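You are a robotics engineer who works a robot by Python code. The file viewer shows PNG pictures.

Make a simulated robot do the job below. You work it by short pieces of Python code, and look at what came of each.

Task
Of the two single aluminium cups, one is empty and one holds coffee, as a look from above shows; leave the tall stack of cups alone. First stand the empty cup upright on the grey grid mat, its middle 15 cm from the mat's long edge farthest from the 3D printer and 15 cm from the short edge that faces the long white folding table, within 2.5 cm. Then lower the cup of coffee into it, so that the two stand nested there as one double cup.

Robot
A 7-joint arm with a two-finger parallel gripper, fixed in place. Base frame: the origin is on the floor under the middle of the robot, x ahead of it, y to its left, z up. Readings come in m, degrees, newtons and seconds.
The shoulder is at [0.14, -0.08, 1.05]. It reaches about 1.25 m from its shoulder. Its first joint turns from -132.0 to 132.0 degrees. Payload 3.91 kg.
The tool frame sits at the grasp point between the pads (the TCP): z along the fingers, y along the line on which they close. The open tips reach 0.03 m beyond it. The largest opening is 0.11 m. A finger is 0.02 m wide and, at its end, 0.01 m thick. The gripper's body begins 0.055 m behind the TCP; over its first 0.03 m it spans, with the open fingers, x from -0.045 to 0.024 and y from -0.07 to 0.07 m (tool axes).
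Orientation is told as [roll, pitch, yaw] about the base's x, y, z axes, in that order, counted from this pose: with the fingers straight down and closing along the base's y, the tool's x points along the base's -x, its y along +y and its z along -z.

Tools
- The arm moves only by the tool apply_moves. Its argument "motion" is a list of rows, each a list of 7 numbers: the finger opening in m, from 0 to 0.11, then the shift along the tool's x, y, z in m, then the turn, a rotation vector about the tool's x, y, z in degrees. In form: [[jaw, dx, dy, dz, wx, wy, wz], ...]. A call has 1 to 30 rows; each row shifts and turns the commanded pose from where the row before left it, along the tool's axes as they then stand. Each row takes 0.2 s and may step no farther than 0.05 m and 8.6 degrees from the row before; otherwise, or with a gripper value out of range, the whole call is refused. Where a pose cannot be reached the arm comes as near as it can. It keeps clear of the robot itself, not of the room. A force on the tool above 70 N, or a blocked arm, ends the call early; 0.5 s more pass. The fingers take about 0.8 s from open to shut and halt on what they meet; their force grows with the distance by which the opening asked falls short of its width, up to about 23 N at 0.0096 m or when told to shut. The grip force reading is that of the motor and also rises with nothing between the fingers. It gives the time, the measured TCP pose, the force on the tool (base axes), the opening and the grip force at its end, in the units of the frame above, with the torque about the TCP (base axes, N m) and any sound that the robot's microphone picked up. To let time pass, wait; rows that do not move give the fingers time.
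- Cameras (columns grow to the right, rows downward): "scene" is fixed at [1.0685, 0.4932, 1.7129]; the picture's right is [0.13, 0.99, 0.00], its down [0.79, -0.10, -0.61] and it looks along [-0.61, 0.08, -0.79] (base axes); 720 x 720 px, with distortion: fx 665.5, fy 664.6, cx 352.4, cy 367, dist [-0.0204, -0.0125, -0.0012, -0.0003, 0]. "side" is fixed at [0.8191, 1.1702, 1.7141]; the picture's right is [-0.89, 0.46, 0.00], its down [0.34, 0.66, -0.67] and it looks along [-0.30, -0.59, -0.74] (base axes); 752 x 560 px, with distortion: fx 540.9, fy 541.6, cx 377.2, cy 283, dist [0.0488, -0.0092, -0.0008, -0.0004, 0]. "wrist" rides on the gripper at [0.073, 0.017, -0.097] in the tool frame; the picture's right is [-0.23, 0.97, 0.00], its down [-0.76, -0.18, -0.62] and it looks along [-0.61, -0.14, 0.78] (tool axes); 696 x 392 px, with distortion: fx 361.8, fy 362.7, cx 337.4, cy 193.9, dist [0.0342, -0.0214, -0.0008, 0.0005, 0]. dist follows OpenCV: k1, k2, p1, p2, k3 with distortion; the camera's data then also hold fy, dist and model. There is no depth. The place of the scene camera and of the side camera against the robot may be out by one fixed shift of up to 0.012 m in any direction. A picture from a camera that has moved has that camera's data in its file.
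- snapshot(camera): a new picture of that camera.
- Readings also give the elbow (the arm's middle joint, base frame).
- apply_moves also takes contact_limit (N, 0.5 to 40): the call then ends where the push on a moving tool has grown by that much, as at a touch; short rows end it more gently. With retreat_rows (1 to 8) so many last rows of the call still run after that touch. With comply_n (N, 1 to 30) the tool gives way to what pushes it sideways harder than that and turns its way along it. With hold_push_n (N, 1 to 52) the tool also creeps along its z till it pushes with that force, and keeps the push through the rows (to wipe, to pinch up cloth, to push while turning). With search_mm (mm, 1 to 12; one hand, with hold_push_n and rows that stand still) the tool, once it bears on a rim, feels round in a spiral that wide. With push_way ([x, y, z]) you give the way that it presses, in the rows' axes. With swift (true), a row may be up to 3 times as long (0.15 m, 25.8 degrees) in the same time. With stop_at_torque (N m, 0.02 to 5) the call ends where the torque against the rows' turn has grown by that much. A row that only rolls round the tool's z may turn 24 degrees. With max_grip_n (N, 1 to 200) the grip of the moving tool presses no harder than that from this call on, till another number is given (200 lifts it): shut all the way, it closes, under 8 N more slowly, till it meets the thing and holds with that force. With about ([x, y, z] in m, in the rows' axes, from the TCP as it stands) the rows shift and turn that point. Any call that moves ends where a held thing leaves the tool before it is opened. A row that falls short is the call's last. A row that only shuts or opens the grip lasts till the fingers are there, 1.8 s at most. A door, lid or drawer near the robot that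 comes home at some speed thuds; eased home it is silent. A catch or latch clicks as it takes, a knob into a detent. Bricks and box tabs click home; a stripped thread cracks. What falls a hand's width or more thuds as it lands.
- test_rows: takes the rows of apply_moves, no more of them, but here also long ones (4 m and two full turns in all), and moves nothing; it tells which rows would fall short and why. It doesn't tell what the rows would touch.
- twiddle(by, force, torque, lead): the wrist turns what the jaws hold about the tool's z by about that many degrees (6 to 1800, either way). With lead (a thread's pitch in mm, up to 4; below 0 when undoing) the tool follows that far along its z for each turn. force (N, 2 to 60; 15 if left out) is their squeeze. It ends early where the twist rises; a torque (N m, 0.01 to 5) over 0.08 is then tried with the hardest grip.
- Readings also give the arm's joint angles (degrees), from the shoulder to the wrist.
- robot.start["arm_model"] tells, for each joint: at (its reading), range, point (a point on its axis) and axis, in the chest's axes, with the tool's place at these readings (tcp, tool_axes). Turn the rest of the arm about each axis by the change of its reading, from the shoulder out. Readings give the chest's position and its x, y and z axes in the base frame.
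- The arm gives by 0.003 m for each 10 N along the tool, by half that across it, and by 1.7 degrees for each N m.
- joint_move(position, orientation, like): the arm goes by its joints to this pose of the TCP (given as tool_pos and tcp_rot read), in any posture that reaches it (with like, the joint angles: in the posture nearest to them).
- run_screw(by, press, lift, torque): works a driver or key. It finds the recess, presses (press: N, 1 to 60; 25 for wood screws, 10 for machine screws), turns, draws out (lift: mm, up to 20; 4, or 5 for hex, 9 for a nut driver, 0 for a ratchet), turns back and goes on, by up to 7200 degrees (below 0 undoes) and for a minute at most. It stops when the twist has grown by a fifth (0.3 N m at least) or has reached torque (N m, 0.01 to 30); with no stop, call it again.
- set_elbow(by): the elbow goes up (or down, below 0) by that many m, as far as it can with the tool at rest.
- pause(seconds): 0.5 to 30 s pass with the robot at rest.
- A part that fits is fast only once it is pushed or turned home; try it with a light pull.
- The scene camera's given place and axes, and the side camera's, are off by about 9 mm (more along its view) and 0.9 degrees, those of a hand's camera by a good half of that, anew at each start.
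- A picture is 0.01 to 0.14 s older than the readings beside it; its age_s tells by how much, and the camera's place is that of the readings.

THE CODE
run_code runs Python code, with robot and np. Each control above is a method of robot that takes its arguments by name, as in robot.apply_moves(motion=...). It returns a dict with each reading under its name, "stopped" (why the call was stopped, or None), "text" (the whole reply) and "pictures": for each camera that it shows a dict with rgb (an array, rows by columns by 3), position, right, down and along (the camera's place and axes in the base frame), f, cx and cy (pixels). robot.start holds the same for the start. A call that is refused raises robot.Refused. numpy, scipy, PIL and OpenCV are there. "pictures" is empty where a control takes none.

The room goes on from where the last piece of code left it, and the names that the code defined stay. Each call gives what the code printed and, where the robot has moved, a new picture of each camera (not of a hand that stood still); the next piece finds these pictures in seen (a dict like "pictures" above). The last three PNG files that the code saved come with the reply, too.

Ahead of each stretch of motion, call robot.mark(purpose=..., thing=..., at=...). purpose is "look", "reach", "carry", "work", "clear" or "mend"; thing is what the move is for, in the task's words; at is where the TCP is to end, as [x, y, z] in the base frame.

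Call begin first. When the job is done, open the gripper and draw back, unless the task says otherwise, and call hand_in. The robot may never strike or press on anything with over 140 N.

Request:
begin()

```text
The code runs in /workdir/runs/start0.
time: 0.0
tool_pos: [0.5494, 0.3016, 1.1755]
tcp_rot: [0.0, 0.0, -0.1]
force: [0.1, 0.3, 0.2]
torque: [-0.01, -0.02, 0.0]
width: 0.1101
gripper_force: 0.1
joint angles: [-42.0, 6.0, 1.1, 112.8, -0.1, 61.2, 43.1]
elbow: [0.2138, -0.0129, 1.5821]
chest position: [0.1406, -0.0004, 1.0494]
chest axes: [[1.0, 0.0, 0.0], [0.0, 1.0, 0.0], [0.0, 0.0, 1.0]]
at 0 s; pictures: scene, wrist, side
```

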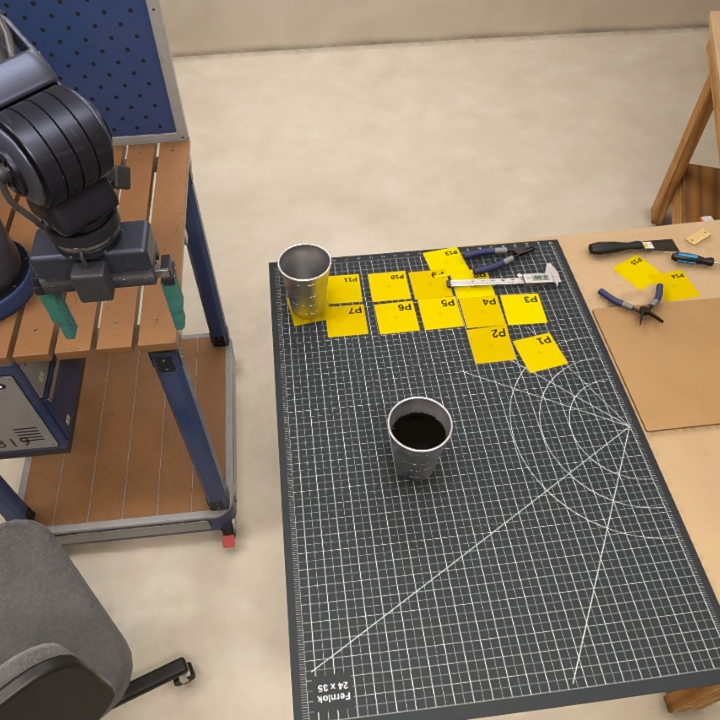

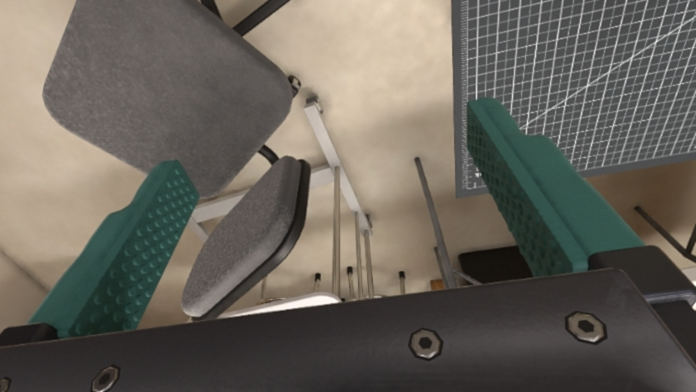

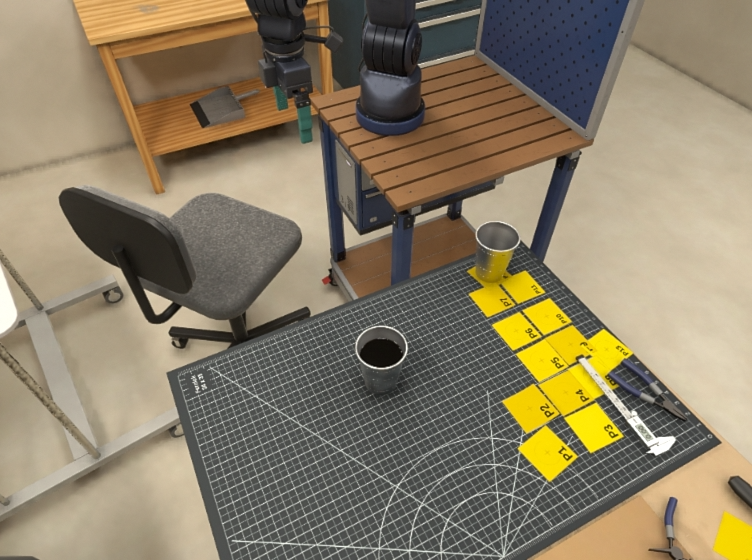

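```python
import cv2, json
from PIL import Image
S=robot.start
print(S.keys())
for k,v in S['pictures'].items():
    print(k,{a:(b if a!='rgb' else b.shape) for a,b in v.items()})
print(S['arm_model'])
for k,v in S['pictures'].items():
    Image.fromarray(v['rgb']).resize((v['rgb'].shape[1]*2,v['rgb'].shape[0]*2),Image.LANCZOS).save(f'{k}0.png')
```

```text
dict_keys(['stopped', 'text', 'time', 'tool_pos', 'tcp_rot', 'force', 'torque', 'width', 'gripper_force', 'joint angles', 'elbow', 'chest position', 'chest axes', 'pictures', 'arm_model'])
scene {'position': array([1.0685, 0.4932, 1.7129]), 'right': array([0.1274, 0.9918, 0.    ]), 'down': array([ 0.7858, -0.101 , -0.6101]), 'along': array([-0.6052,  0.0778, -0.7923]), 'f': 665.5, 'cx': 352.4, 'cy': 367.0, 'fy': 664.6, 'dist': array([-0.0204, -0.0125, -0.0012, -0.0003,  0.    ]), 'model': 'radial', 'age_s': 0.103, 'rgb': (720, 720, 3)}
wrist {'position': array([0.4756, 0.3186, 1.2728]), 'right': array([0.2265, 0.9741, 0.001 ]), 'down': array([ 0.7616, -0.1777,  0.6231]), 'along': array([ 0.6071, -0.1404, -0.7821]), 'f': 361.8, 'cx': 337.4, 'cy': 193.9, 'fy': 362.7, 'dist': array([ 0.0342, -0.0214, -0.0008,  0.0005,  0.    ]), 'model': 'radial', 'age_s': 0.104, 'rgb': (392, 696, 3)}
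side {'position': array([0.8191, 1.1702, 1.7141]), 'right': array([-0.8897,  0.4565,  0.    ]), 'down': array([ 0.34  ,  0.6627, -0.6673]), 'along': array([-0.3046, -0.5937, -0.7448]), 'f': 540.9, 'cx': 377.2, 'cy': 283.0, 'fy': 541.6, 'dist': array([ 0.0488, -0.0092, -0.0008, -0.0004,  0.    ]), 'model': 'radial', 'age_s': 0.132, 'rgb': (560, 752, 3)}
{'at': [-42.0, 5.98, 1.08, 112.81, -0.13, 61.21, 43.13], 'range': [[-129.0, 129.0], [-84.0, 118.0], [-147.0, 147.0], [2.0, 147.0], [-164.0, 164.0], [-115.0, 115.0], [-172.0, 172.0]], 'point': [[0.0, -0.08, -0.1698], [0.0, -0.08, 0.0002], [0.0125, -0.0687, 0.1615], [0.0742, -0.012, 0.5334], [0.1921, 0.0983, 0.4955], [0.4092, 0.3017, 0.3321], [0.4092, 0.3017, 0.2621]], 'axis': [[0.0, 0.0, -1.0], [-0.6691, 0.7432, 0.0], [0.0774, 0.0697, 0.9946], [-0.6829, 0.7305, 0.0019], [0.6396, 0.5992, -0.4815], [-0.6837, 0.7297, -0.0001], [0.0001, 0.0, -1.0]], 'slides': [False, False, False, False, False, False, False], 'tcp': [0.4092, 0.3017, 0.1271], 'tool_axes': [[-1.0, -0.0001, -0.0001], [-0.0001, 1.0, 0.0], [0.0001, 0.0, -1.0]]}
at 0 s; pictures: scene0.png, wrist0.png, side0.png
```

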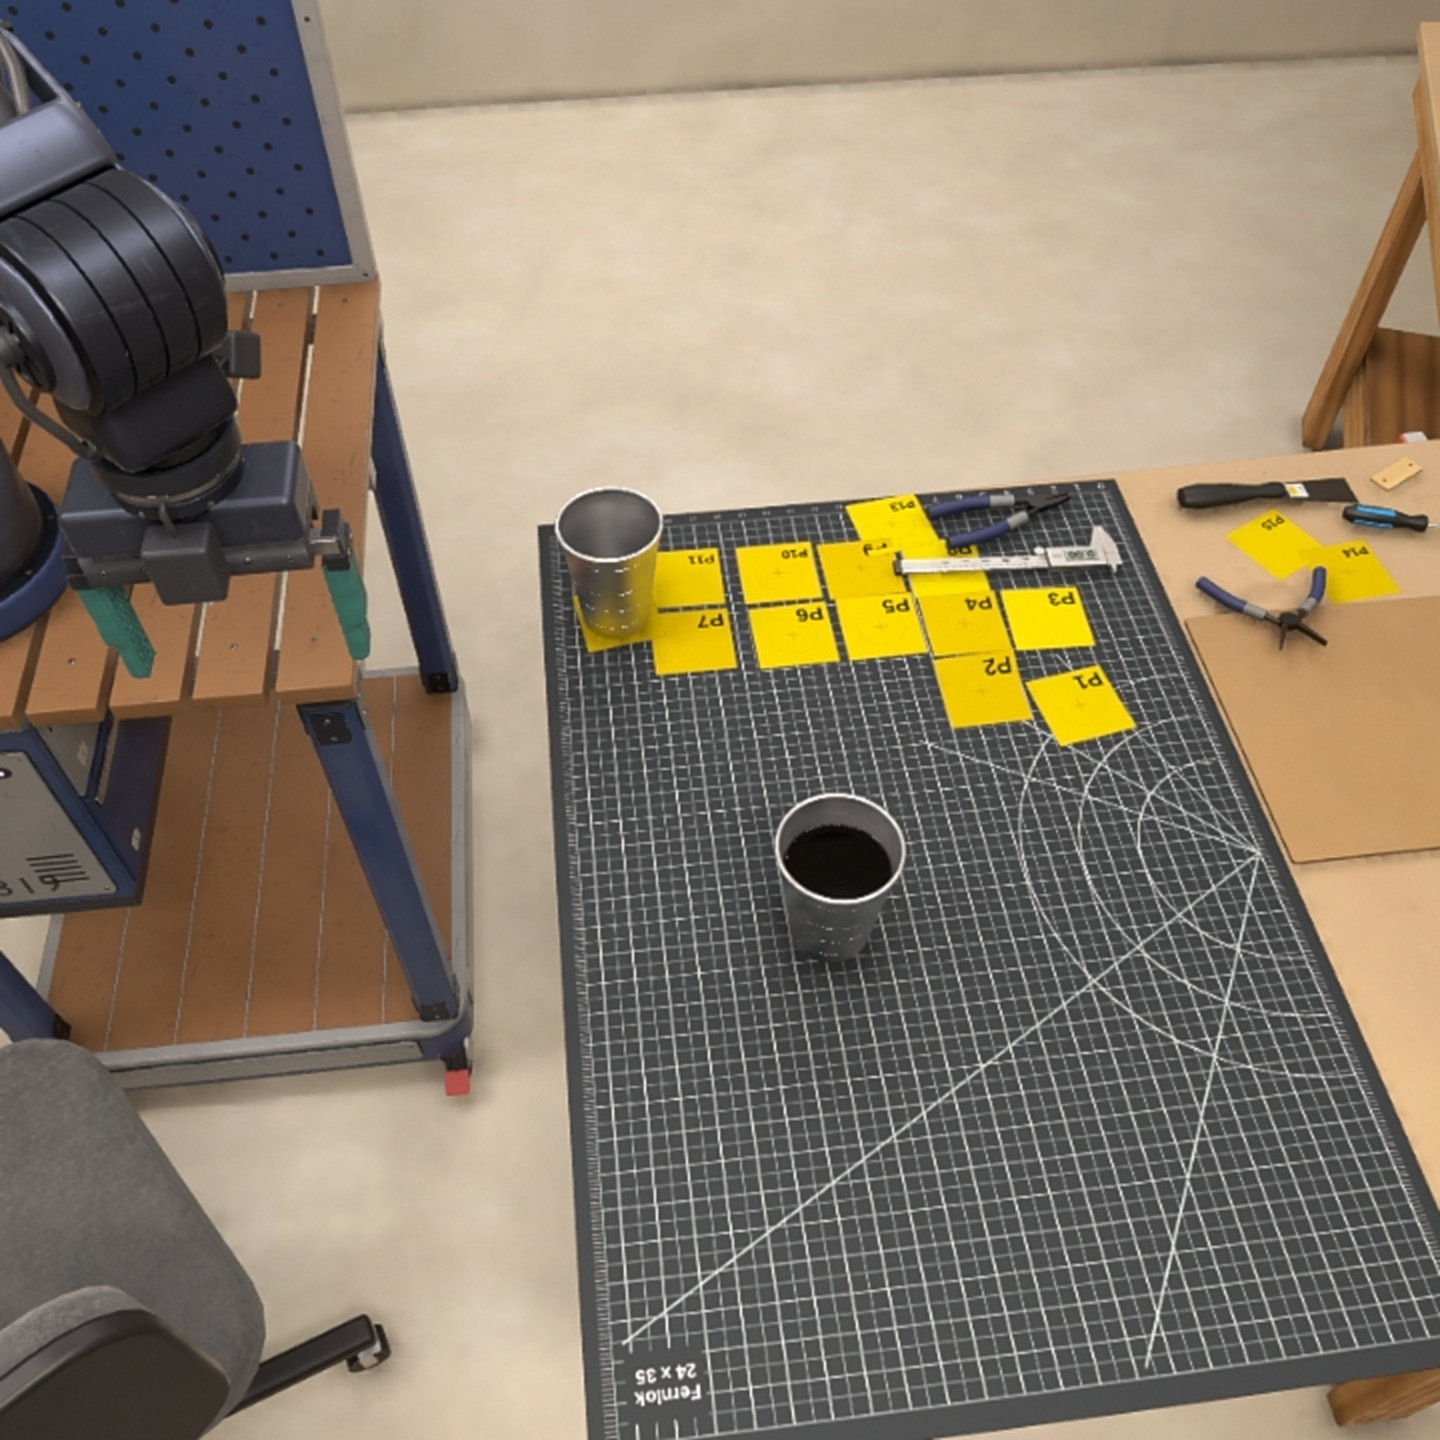

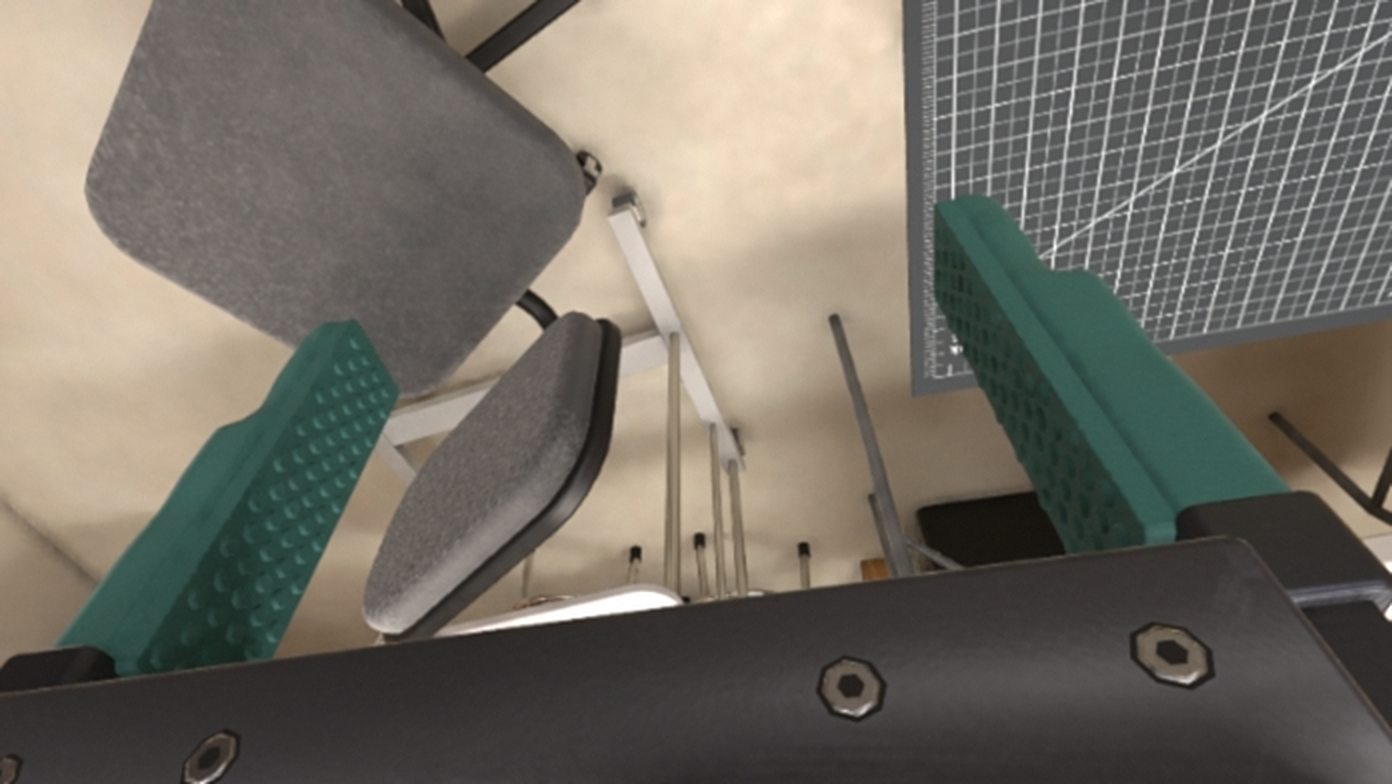

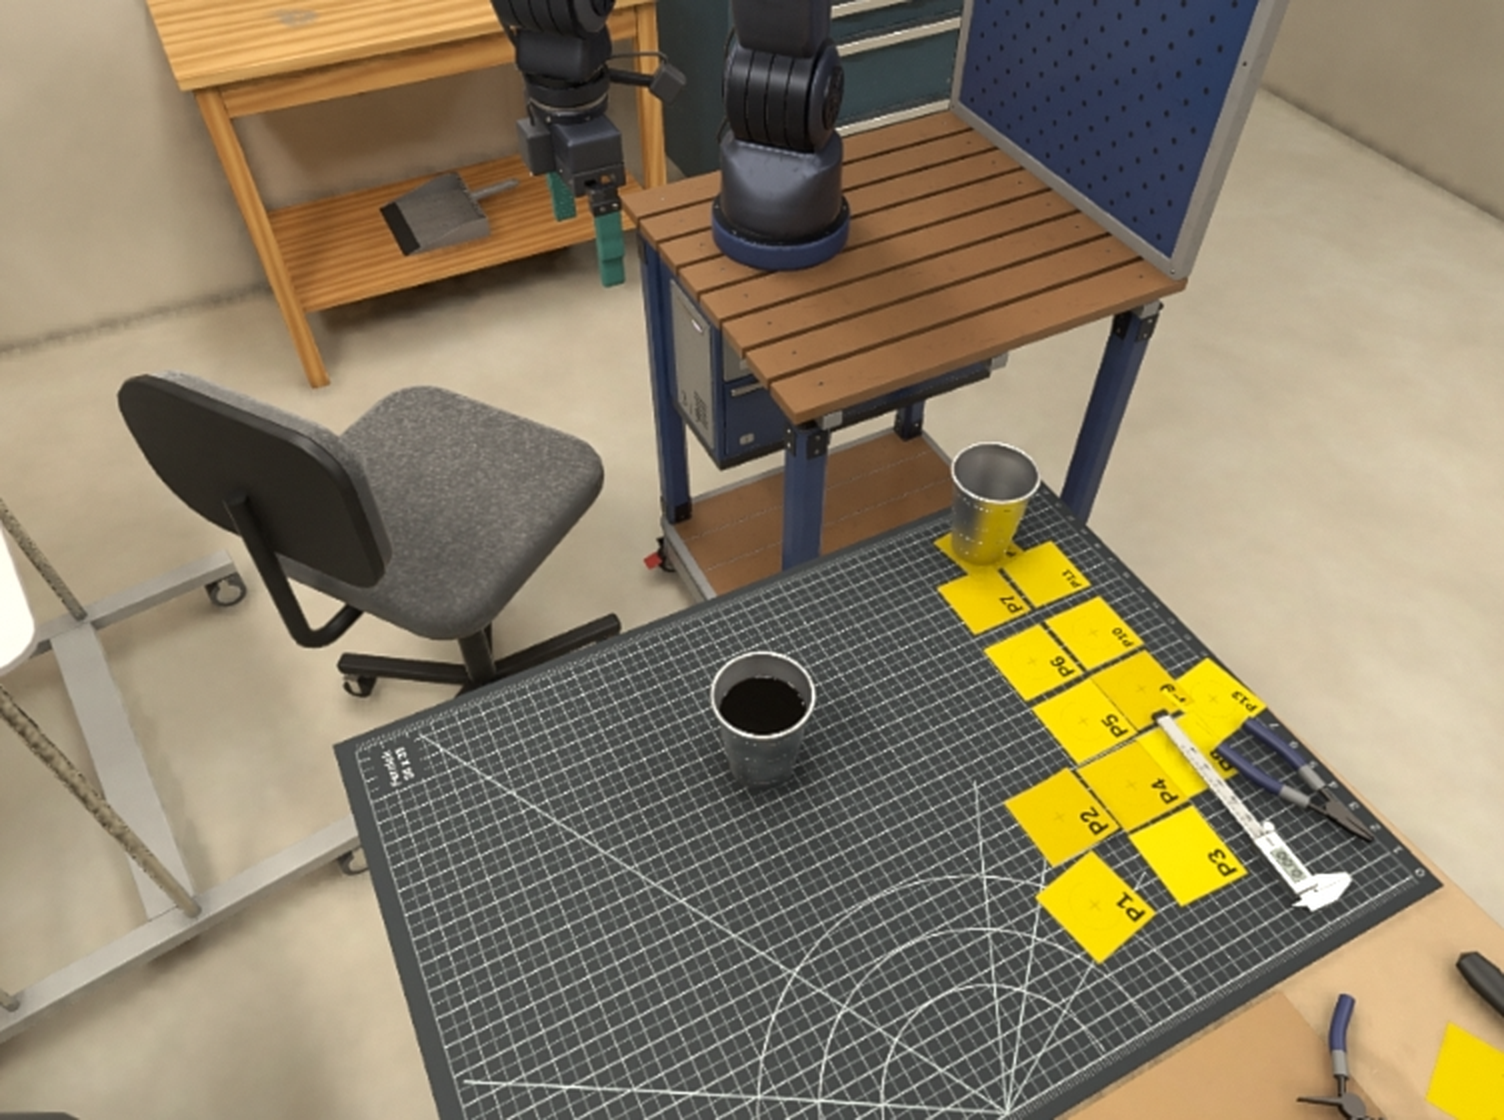

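```python
P0=S['pictures']
def crop(c,x0,y0,x1,y1,s,name=None,grid=True):
    im=c['rgb'] if isinstance(c,dict) else c
    im=Image.fromarray(im).crop((x0,y0,x1,y1)).resize(((x1-x0)*s,(y1-y0)*s),Image.BICUBIC)
    if name: im.save(name)
    return im
def K(c): return np.array([[c['f'],0,c['cx']],[0,c['fy'],c['cy']],[0,0,1]])
def Rm(c): return np.array([c['right'],c['down'],c['along']])
def ray(c,uv):
    uv=np.array(uv,float).reshape(-1,1,2)
    n=cv2.undistortPoints(uv,K(c),np.array(c['dist'],float)).reshape(-1,2)
    d=np.c_[n,np.ones(len(n))]@Rm(c)
    return d/np.linalg.norm(d,axis=1,keepdims=True)
def proj(c,X):
    X=np.array(X,float).reshape(-1,3)
    p=(X-c['position'])@Rm(c).T
    return cv2.projectPoints(p,np.zeros(3),np.zeros(3),K(c),np.array(c['dist'],float))[0].reshape(-1,2)
def onz(c,uv,z):
    d=ray(c,uv); t=(z-c['position'][2])/d[:,2]
    return c['position']+d*t[:,None]
def tri(obs):
    A=np.zeros((3,3));b=np.zeros(3)
    for c,uv in obs:
        d=ray(c,uv)[0];M=np.eye(3)-np.outer(d,d);A+=M;b+=M@c['position']
    X=np.linalg.solve(A,b)
    return X,[np.round(proj(c,X)[0]-uv,1) for c,uv in obs]
np.set_printoptions(precision=4,suppress=True)
sc,sd,wr=P0['scene'],P0['side'],P0['wrist']
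print('corner far +y',tri([(sc,(557,239.5)),(sd,(720.5,442.5))]))
print('corner +x -y',tri([(wr,(456,197.5)),(sd,(166.5,372.5))]))
print('arc centre',tri([(sc,(628.5,426)),(sd,(503,556))]))
print('diag end',tri([(sc,(311.5,671)),(sd,(210,368))]))
print('60 end',tri([(sc,(573,683)),(sd,(232,540.5))]))
print('empty rim',tri([(sc,(304,261.5)),(sd,(497.3,236))]))
print('coffee rim',tri([(sc,(419.8,423.5)),(sd,(381.3,346.5))]))
a=Image.new('RGB',(1600,1000))
a.paste(crop(sc,265,230,345,330,10),(0,0));a.paste(crop(sd,457,205,537,305,10),(800,0));a.save('a.png')
a=Image.new('RGB',(1600,1000))
a.paste(crop(sc,380,390,460,490,10),(0,0));a.paste(crop(sd,342,310,422,410,10),(800,0));a.save('b.png')
```

```text
corner far +y (array([0.0645, 1.0539, 0.7748]), [array([-0.8, -2.5]), array([-1.8,  2.5])])
corner +x -y (array([0.9253, 0.4343, 0.7649]), [array([ 0.3, -0.6]), array([-0.6, -0.2])])
arc centre (array([0.5245, 1.032 , 0.7656]), [array([-1.4, -2.5]), array([-1.7,  2.5])])
diag end (array([0.8451, 0.4662, 0.7651]), [array([-0.5, -1.2]), array([-0.6,  0.6])])
60 end (array([0.9037, 0.8086, 0.7626]), [array([-1.5, -2.3]), array([-1.6,  1.6])])
empty rim (array([0.1912, 0.5177, 0.894 ]), [array([-0.9, -2.6]), array([-1.2,  1.9])])
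coffee rim (array([0.5506, 0.6582, 0.8882]), [array([-1.1, -2.6]), array([-1.3,  1.8])])
at 0 s; pictures: a.png, b.png
```

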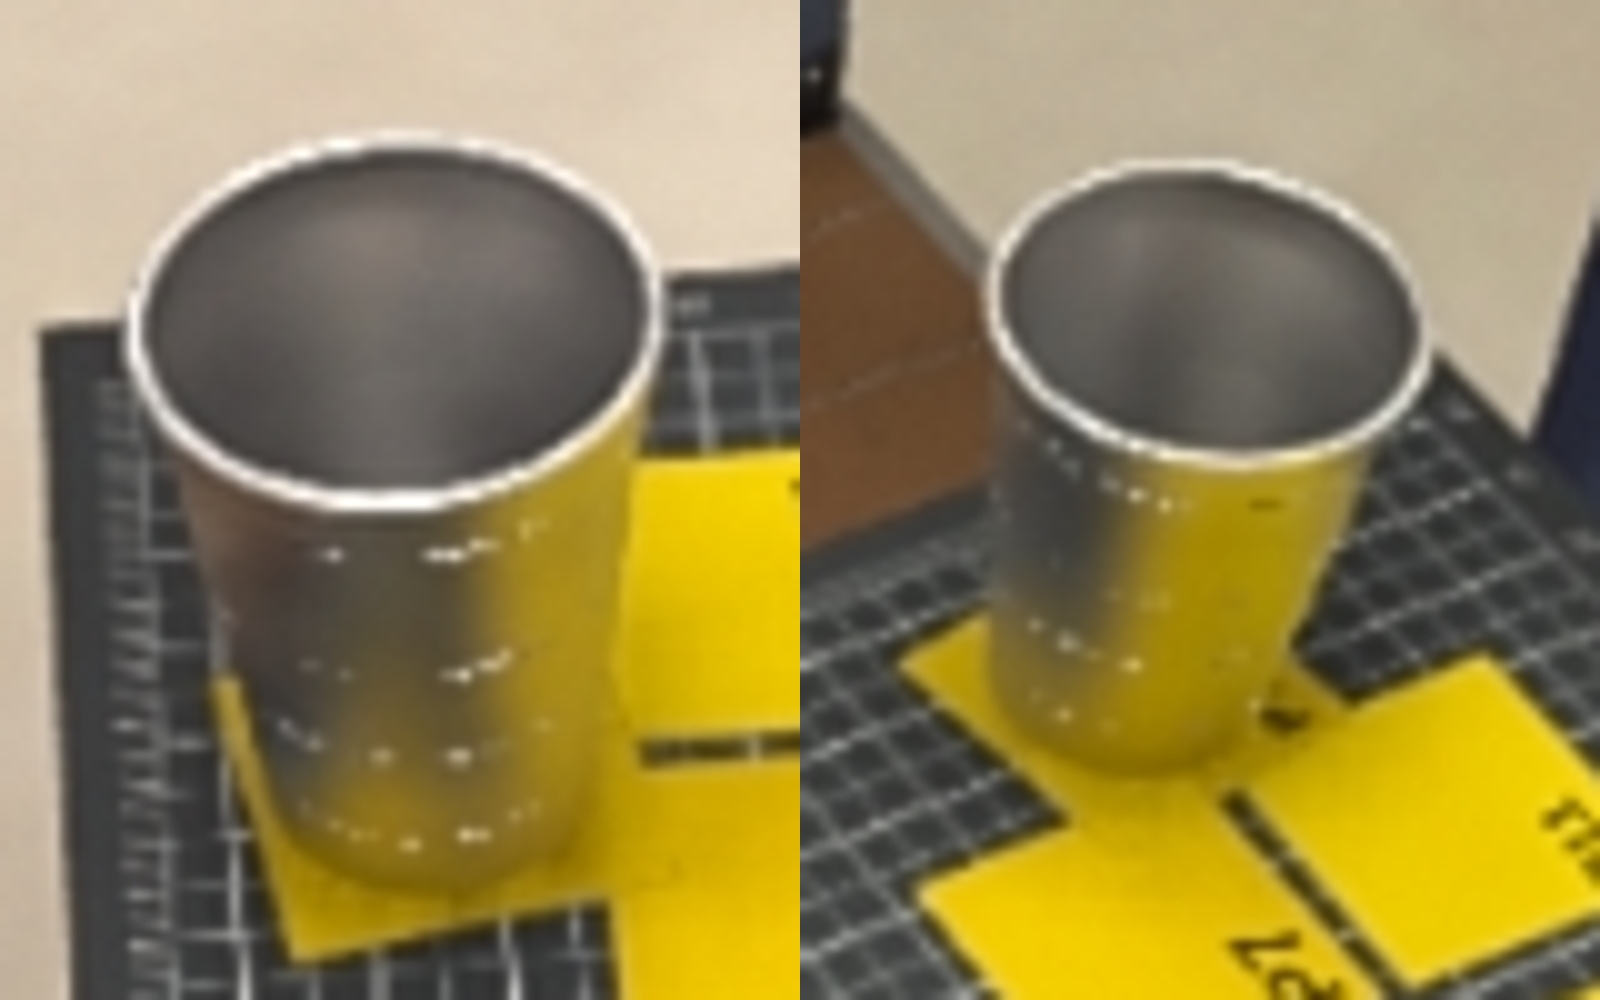

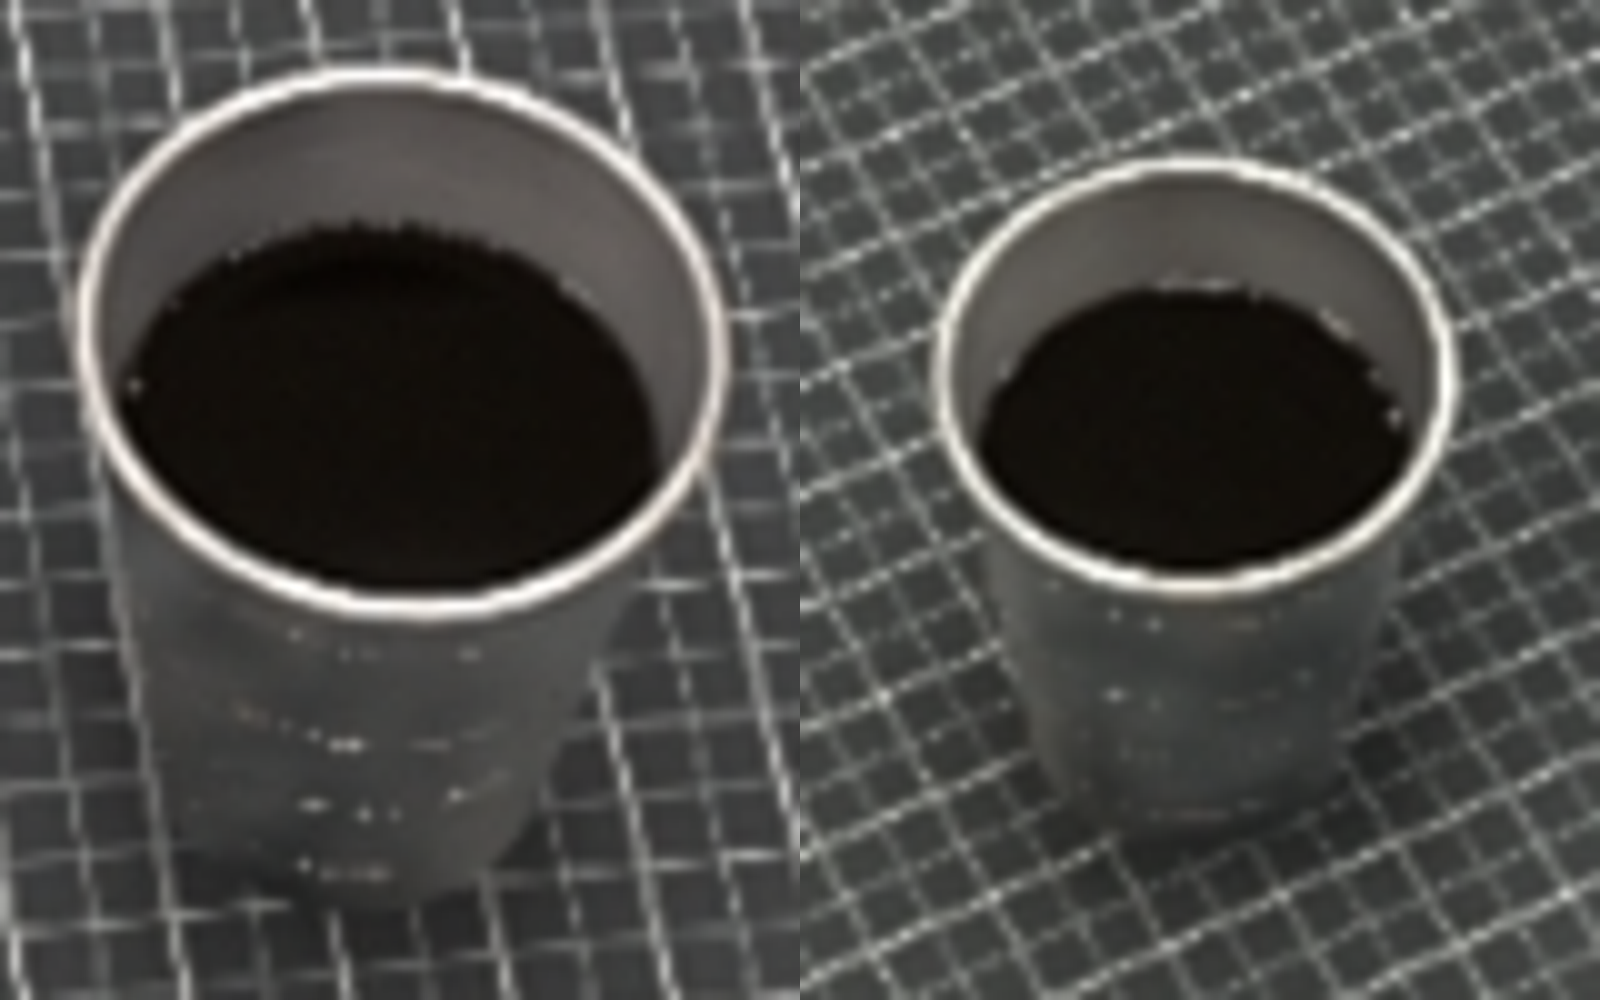

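```python
from scipy.optimize import least_squares
from scipy.spatial.transform import Rotation as Rot
from scipy.ndimage import map_coordinates
def rect(c,z,x0=-0.05,x1=1.1,y0=0.35,y1=1.15,res=0.001):
    xs=np.arange(x0,x1,res);ys=np.arange(y0,y1,res)
    X,Y=np.meshgrid(xs,ys,indexing='ij')
    Pts=np.stack([X,Y,np.full_like(X,z)],-1).reshape(-1,3)
    p=(Pts-c['position'])@Rm(c).T
    x=p[:,0]/p[:,2];y=p[:,1]/p[:,2];r2=x*x+y*y
    k1,k2,p1,p2,k3=c['dist']
    f=1+k1*r2+k2*r2*r2
    u=(x*f+2*p1*x*y+p2*(r2+2*x*x))*c['f']+c['cx'];v=(y*f+p1*(r2+2*y*y)+2*p2*x*y)*c['fy']+c['cy']
    bad=(p[:,2]<=0)|(r2>2.0)
    u[bad]=-10
    return cv2.remap(c['rgb'],u.reshape(X.shape).astype(np.float32),v.reshape(X.shape).astype(np.float32),cv2.INTER_CUBIC)
def avg(cam,n=6):
    L=[robot.snapshot(camera=cam)['pictures'][cam] for i in range(n)]
    c=dict(L[-1]);c['rgb']=np.mean([l['rgb'].astype(float) for l in L],0).round().astype(np.uint8)
    return c
Image.fromarray(np.hstack([rect(sc,0.765),rect(sd,0.765)])).save('a.png')
Image.fromarray(rect(wr,0.765,0.4,1.1,0.35,0.95,0.0006)).save('b.png')
def rimpts(c,C,r,w=3,n=72):
    th=np.linspace(0,2*np.pi,n,endpoint=False)
    uv=proj(c,np.array(C)+r*np.c_[np.cos(th),np.sin(th),0*th]);c0=uv.mean(0)
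    g=c['rgb'].astype(float).min(2);out=[]
    for p in uv:
        d=(p-c0)/np.linalg.norm(p-c0);s=np.linspace(-w,w,61)
        q=p+s[:,None]*d
        v=map_coordinates(g,[q[:,1],q[:,0]],order=3)
        out.append(q[np.argmax(v)])
    return np.array(out)
def fitcirc(c,uv,z):
    p=onz(c,uv,z)[:,:2]
    r=least_squares(lambda a:np.linalg.norm(p-a[:2],axis=1)-a[2],[*p.mean(0),0.045],loss='soft_l1',f_scale=0.0005)
    return r.x,np.std(r.fun)
RP={}
for nm,C in (('e',[0.1912,0.5177,0.894]),('c',[0.5506,0.6582,0.8882])):
    for cn,c in (('sc',sc),('sd',sd)):
        C1=np.array(C);r=0.046
        for it in range(3):
            uv=rimpts(c,C1,r,w=4 if it==0 else 2)
            a,e=fitcirc(c,uv,C[2]);C1[:2]=a[:2];r=a[2]
        RP[nm,cn]=uv
        print(nm,cn,a,e)
crop(wr,400,130,696,330,5,'c.png')
```

```text
e sc [0.1968 0.5191 0.0465] 0.0002724462952453453
e sd [0.184  0.5123 0.0473] 0.00037572303543908467
c sc [0.5542 0.6588 0.0466] 0.0001493891998928473
c sd [0.5472 0.6552 0.0472] 0.0002301378337552376
at 0 s; pictures: a.png, b.png, c.png
```

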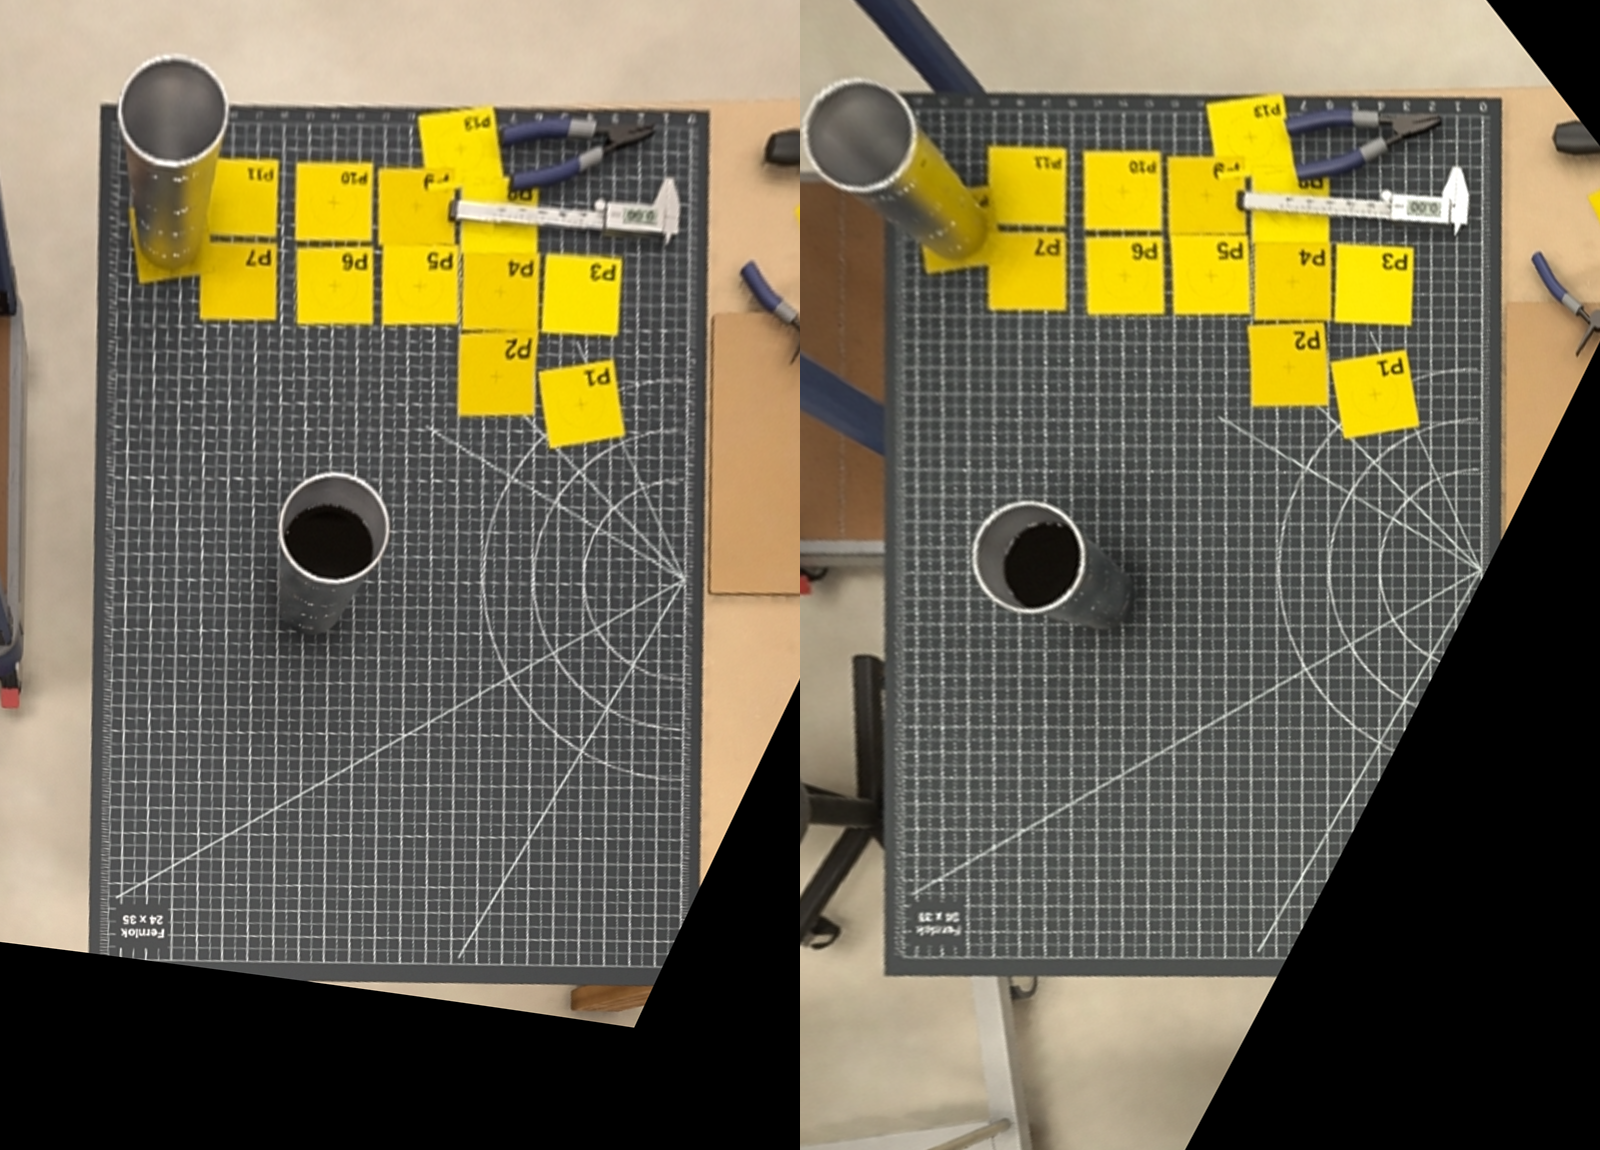

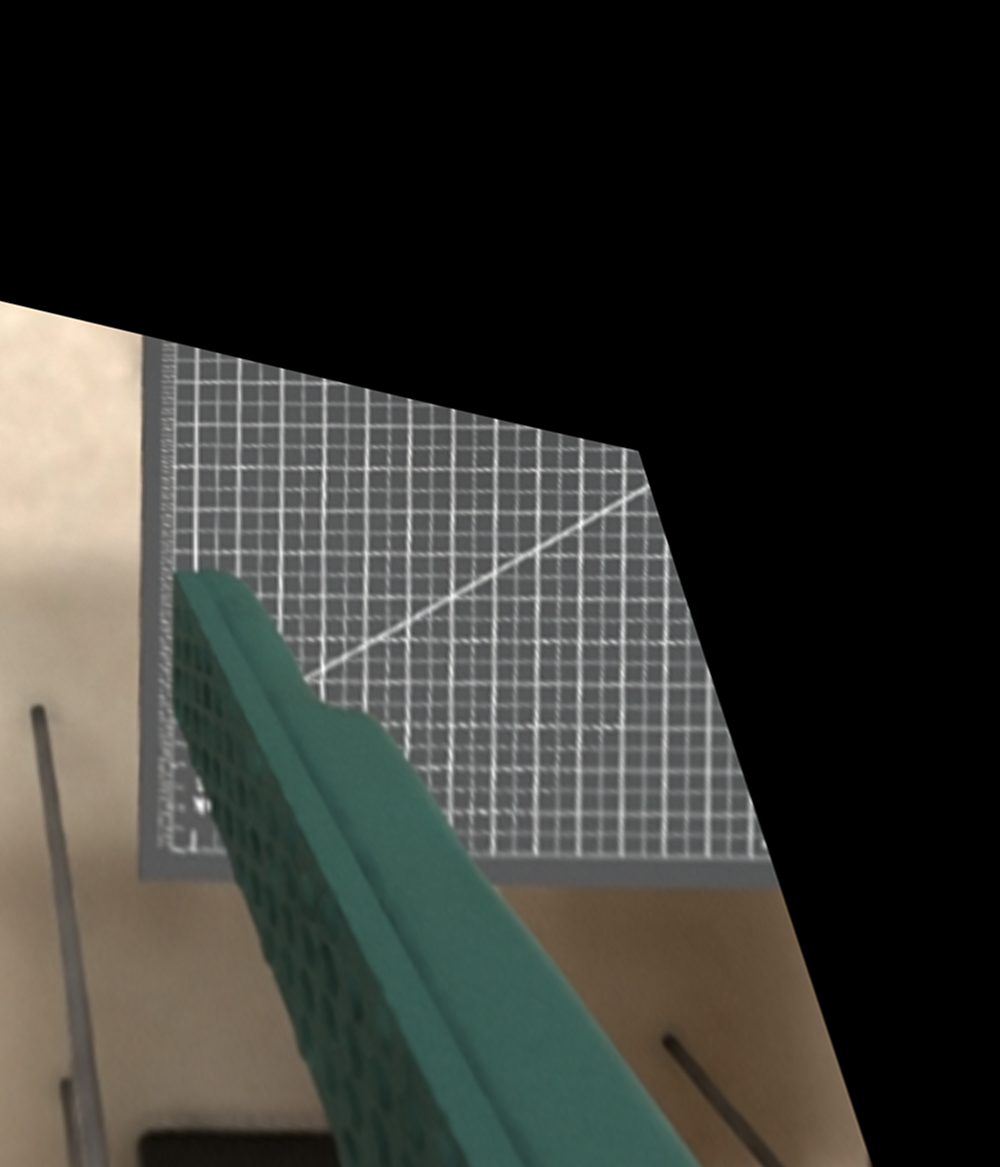

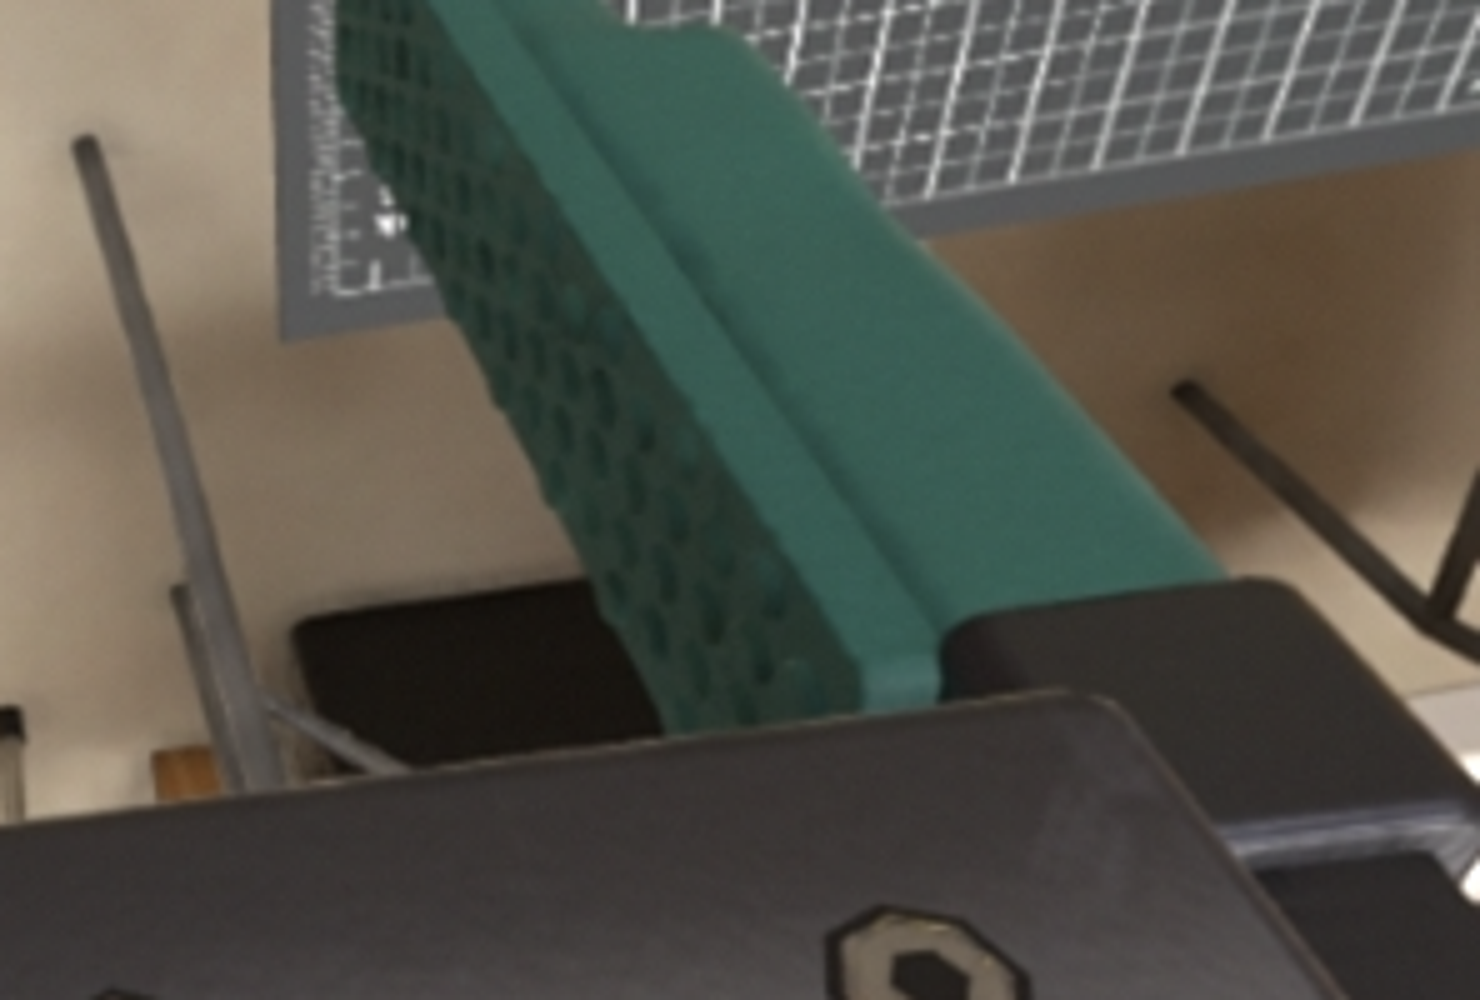

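```python
import matplotlib
```

```text
Traceback (most recent call last):
  File "code4", line 2, in <module>
    import matplotlib
ModuleNotFoundError: No module named 'matplotlib'
at 0 s; pictures: none, as the robot has not moved
```

```python
from scipy.signal import find_peaks
for nm,c,yr,xr in (('sd',sd,(0.48,0.52),(0.70,0.74)),('sc',sc,(0.48,0.52),(0.70,0.74)),('wr',wr,(0.66,0.70),(0.70,0.73))):
    g=rect(c,0.765,0.0,1.0,0.4,1.1,0.0005).astype(float).mean(2)
    px=g[:,int((yr[0]-.4)/.0005):int((yr[1]-.4)/.0005)].mean(1)
    py=g[int(xr[0]/.0005):int(xr[1]/.0005)].mean(0)
    for p,o in ((px,0),(py,0.4)):
        k,pr=find_peaks(p,prominence=12)
        print(nm,[(round(o+a*.0005,4),int(b)) for a,b in zip(k.tolist(),pr['prominences'])])
a=Image.new('RGB',(1700,900))
a.paste(crop(sc,20,220,200,350,6),(0,0));a.paste(crop(sd,250,40,326,152,8),(1090,0));a.save('a.png')
```

```text
sd [(0.061, 20), (0.0735, 14), (0.0855, 21), (0.1385, 13), (0.2155, 56), (0.2275, 14), (0.24, 23), (0.254, 18), (0.2655, 31), (0.279, 20), (0.2915, 31), (0.3045, 19), (0.3175, 33), (0.33, 19), (0.343, 35), (0.3555, 18), (0.369, 32), (0.3815, 21), (0.394, 31), (0.407, 20), (0.4195, 44), (0.4325, 27), (0.4455, 40), (0.458, 26), (0.4715, 43), (0.4835, 27), (0.497, 42), (0.5095, 26), (0.5225, 48), (0.536, 30), (0.548, 43), (0.561, 28), (0.5735, 44), (0.5865, 23), (0.5995, 41), (0.6125, 26), (0.625, 41), (0.638, 25), (0.651, 47), (0.6635, 24), (0.6765, 52), (0.6895, 24), (0.702, 45), (0.715, 27), (0.7275, 49), (0.7405, 30), (0.7535, 48), (0.766, 30), (0.779, 55), (0.7915, 29), (0.8045, 54), (0.8175, 29), (0.83, 77), (0.843, 32), (0.8645, 66), (0.869, 12), (0.881, 96), (0.907, 54)]
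sd [(0.453, 39), (0.4665, 67), (0.4795, 31), (0.492, 60), (0.505, 30), (0.5175, 69), (0.5305, 33), (0.5435, 75), (0.5565, 33), (0.569, 73), (0.5825, 30), (0.595, 71), (0.608, 35), (0.621, 73), (0.6335, 34), (0.6465, 79), (0.6595, 34), (0.672, 72), (0.685, 32), (0.6975, 71), (0.711, 34), (0.7235, 80), (0.7365, 40), (0.749, 81), (0.762, 39), (0.775, 84), (0.7875, 40), (0.8005, 85), (0.8135, 41), (0.826, 88), (0.839, 43), (0.8515, 89), (0.865, 43), (0.877, 92), (0.8905, 44), (0.903, 157), (0.916, 41), (0.9285, 58)]
sc [(0.007, 14), (0.111, 72), (0.2265, 34), (0.2495, 26), (0.263, 14), (0.275, 28), (0.288, 20), (0.3005, 25), (0.3135, 20), (0.3265, 29), (0.339, 16), (0.3515, 31), (0.364, 20), (0.3765, 34), (0.389, 25), (0.4015, 38), (0.4145, 27), (0.427, 63), (0.44, 29), (0.4525, 48), (0.4655, 20), (0.478, 39), (0.4905, 30), (0.5035, 54), (0.516, 26), (0.529, 37), (0.5415, 31), (0.554, 56), (0.567, 24), (0.579, 46), (0.592, 31), (0.605, 44), (0.6175, 37), (0.6305, 48), (0.6425, 32), (0.6555, 53), (0.668, 39), (0.681, 54), (0.6935, 38), (0.706, 48), (0.719, 35), (0.7315, 60), (0.7445, 31), (0.7575, 60), (0.7695, 41), (0.7825, 80), (0.795, 34), (0.808, 57), (0.8205, 33), (0.8335, 71), (0.846, 35), (0.867, 77), (0.8835, 122), (0.909, 25)]
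sc [(0.4595, 52), (0.473, 95), (0.4855, 54), (0.498, 84), (0.511, 49), (0.5235, 98), (0.5365, 42), (0.5485, 119), (0.5615, 44), (0.574, 102), (0.587, 47), (0.5995, 96), (0.6125, 48), (0.625, 90), (0.638, 43), (0.6505, 95), (0.663, 43), (0.676, 90), (0.6885, 44), (0.701, 92), (0.7145, 43), (0.7265, 100), (0.7395, 43), (0.752, 97), (0.765, 45), (0.7775, 99), (0.7905, 43), (0.803, 95), (0.816, 44), (0.8285, 94), (0.841, 43), (0.854, 89), (0.867, 44), (0.879, 90), (0.8925, 43), (0.9045, 87), (0.918, 36), (0.9305, 98), (0.943, 40), (0.956, 89), (0.9685, 38), (0.9815, 83), (0.994, 41), (1.0065, 84), (1.02, 42), (1.0325, 84), (1.053, 42)]
wr [(0.669, 36), (0.682, 64), (0.695, 32), (0.7075, 53), (0.7205, 27), (0.733, 84), (0.746, 28), (0.759, 51), (0.7715, 28), (0.7845, 54), (0.797, 25), (0.81, 47), (0.823, 23), (0.8355, 51), (0.8485, 25), (0.861, 41), (0.874, 24), (0.8875, 34), (0.9, 19), (0.912, 27)]
wr [(0.4545, 59), (0.467, 127), (0.48, 43), (0.4925, 79), (0.5055, 37), (0.5185, 102), (0.531, 51), (0.544, 101), (0.557, 41), (0.5695, 87), (0.583, 43), (0.5955, 105), (0.6085, 49), (0.6215, 101), (0.634, 46), (0.647, 99), (0.66, 42), (0.6725, 94), (0.6855, 40), (0.6985, 91), (0.7115, 40), (0.724, 105), (0.737, 45)]
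at 0 s; pictures: a.png
```

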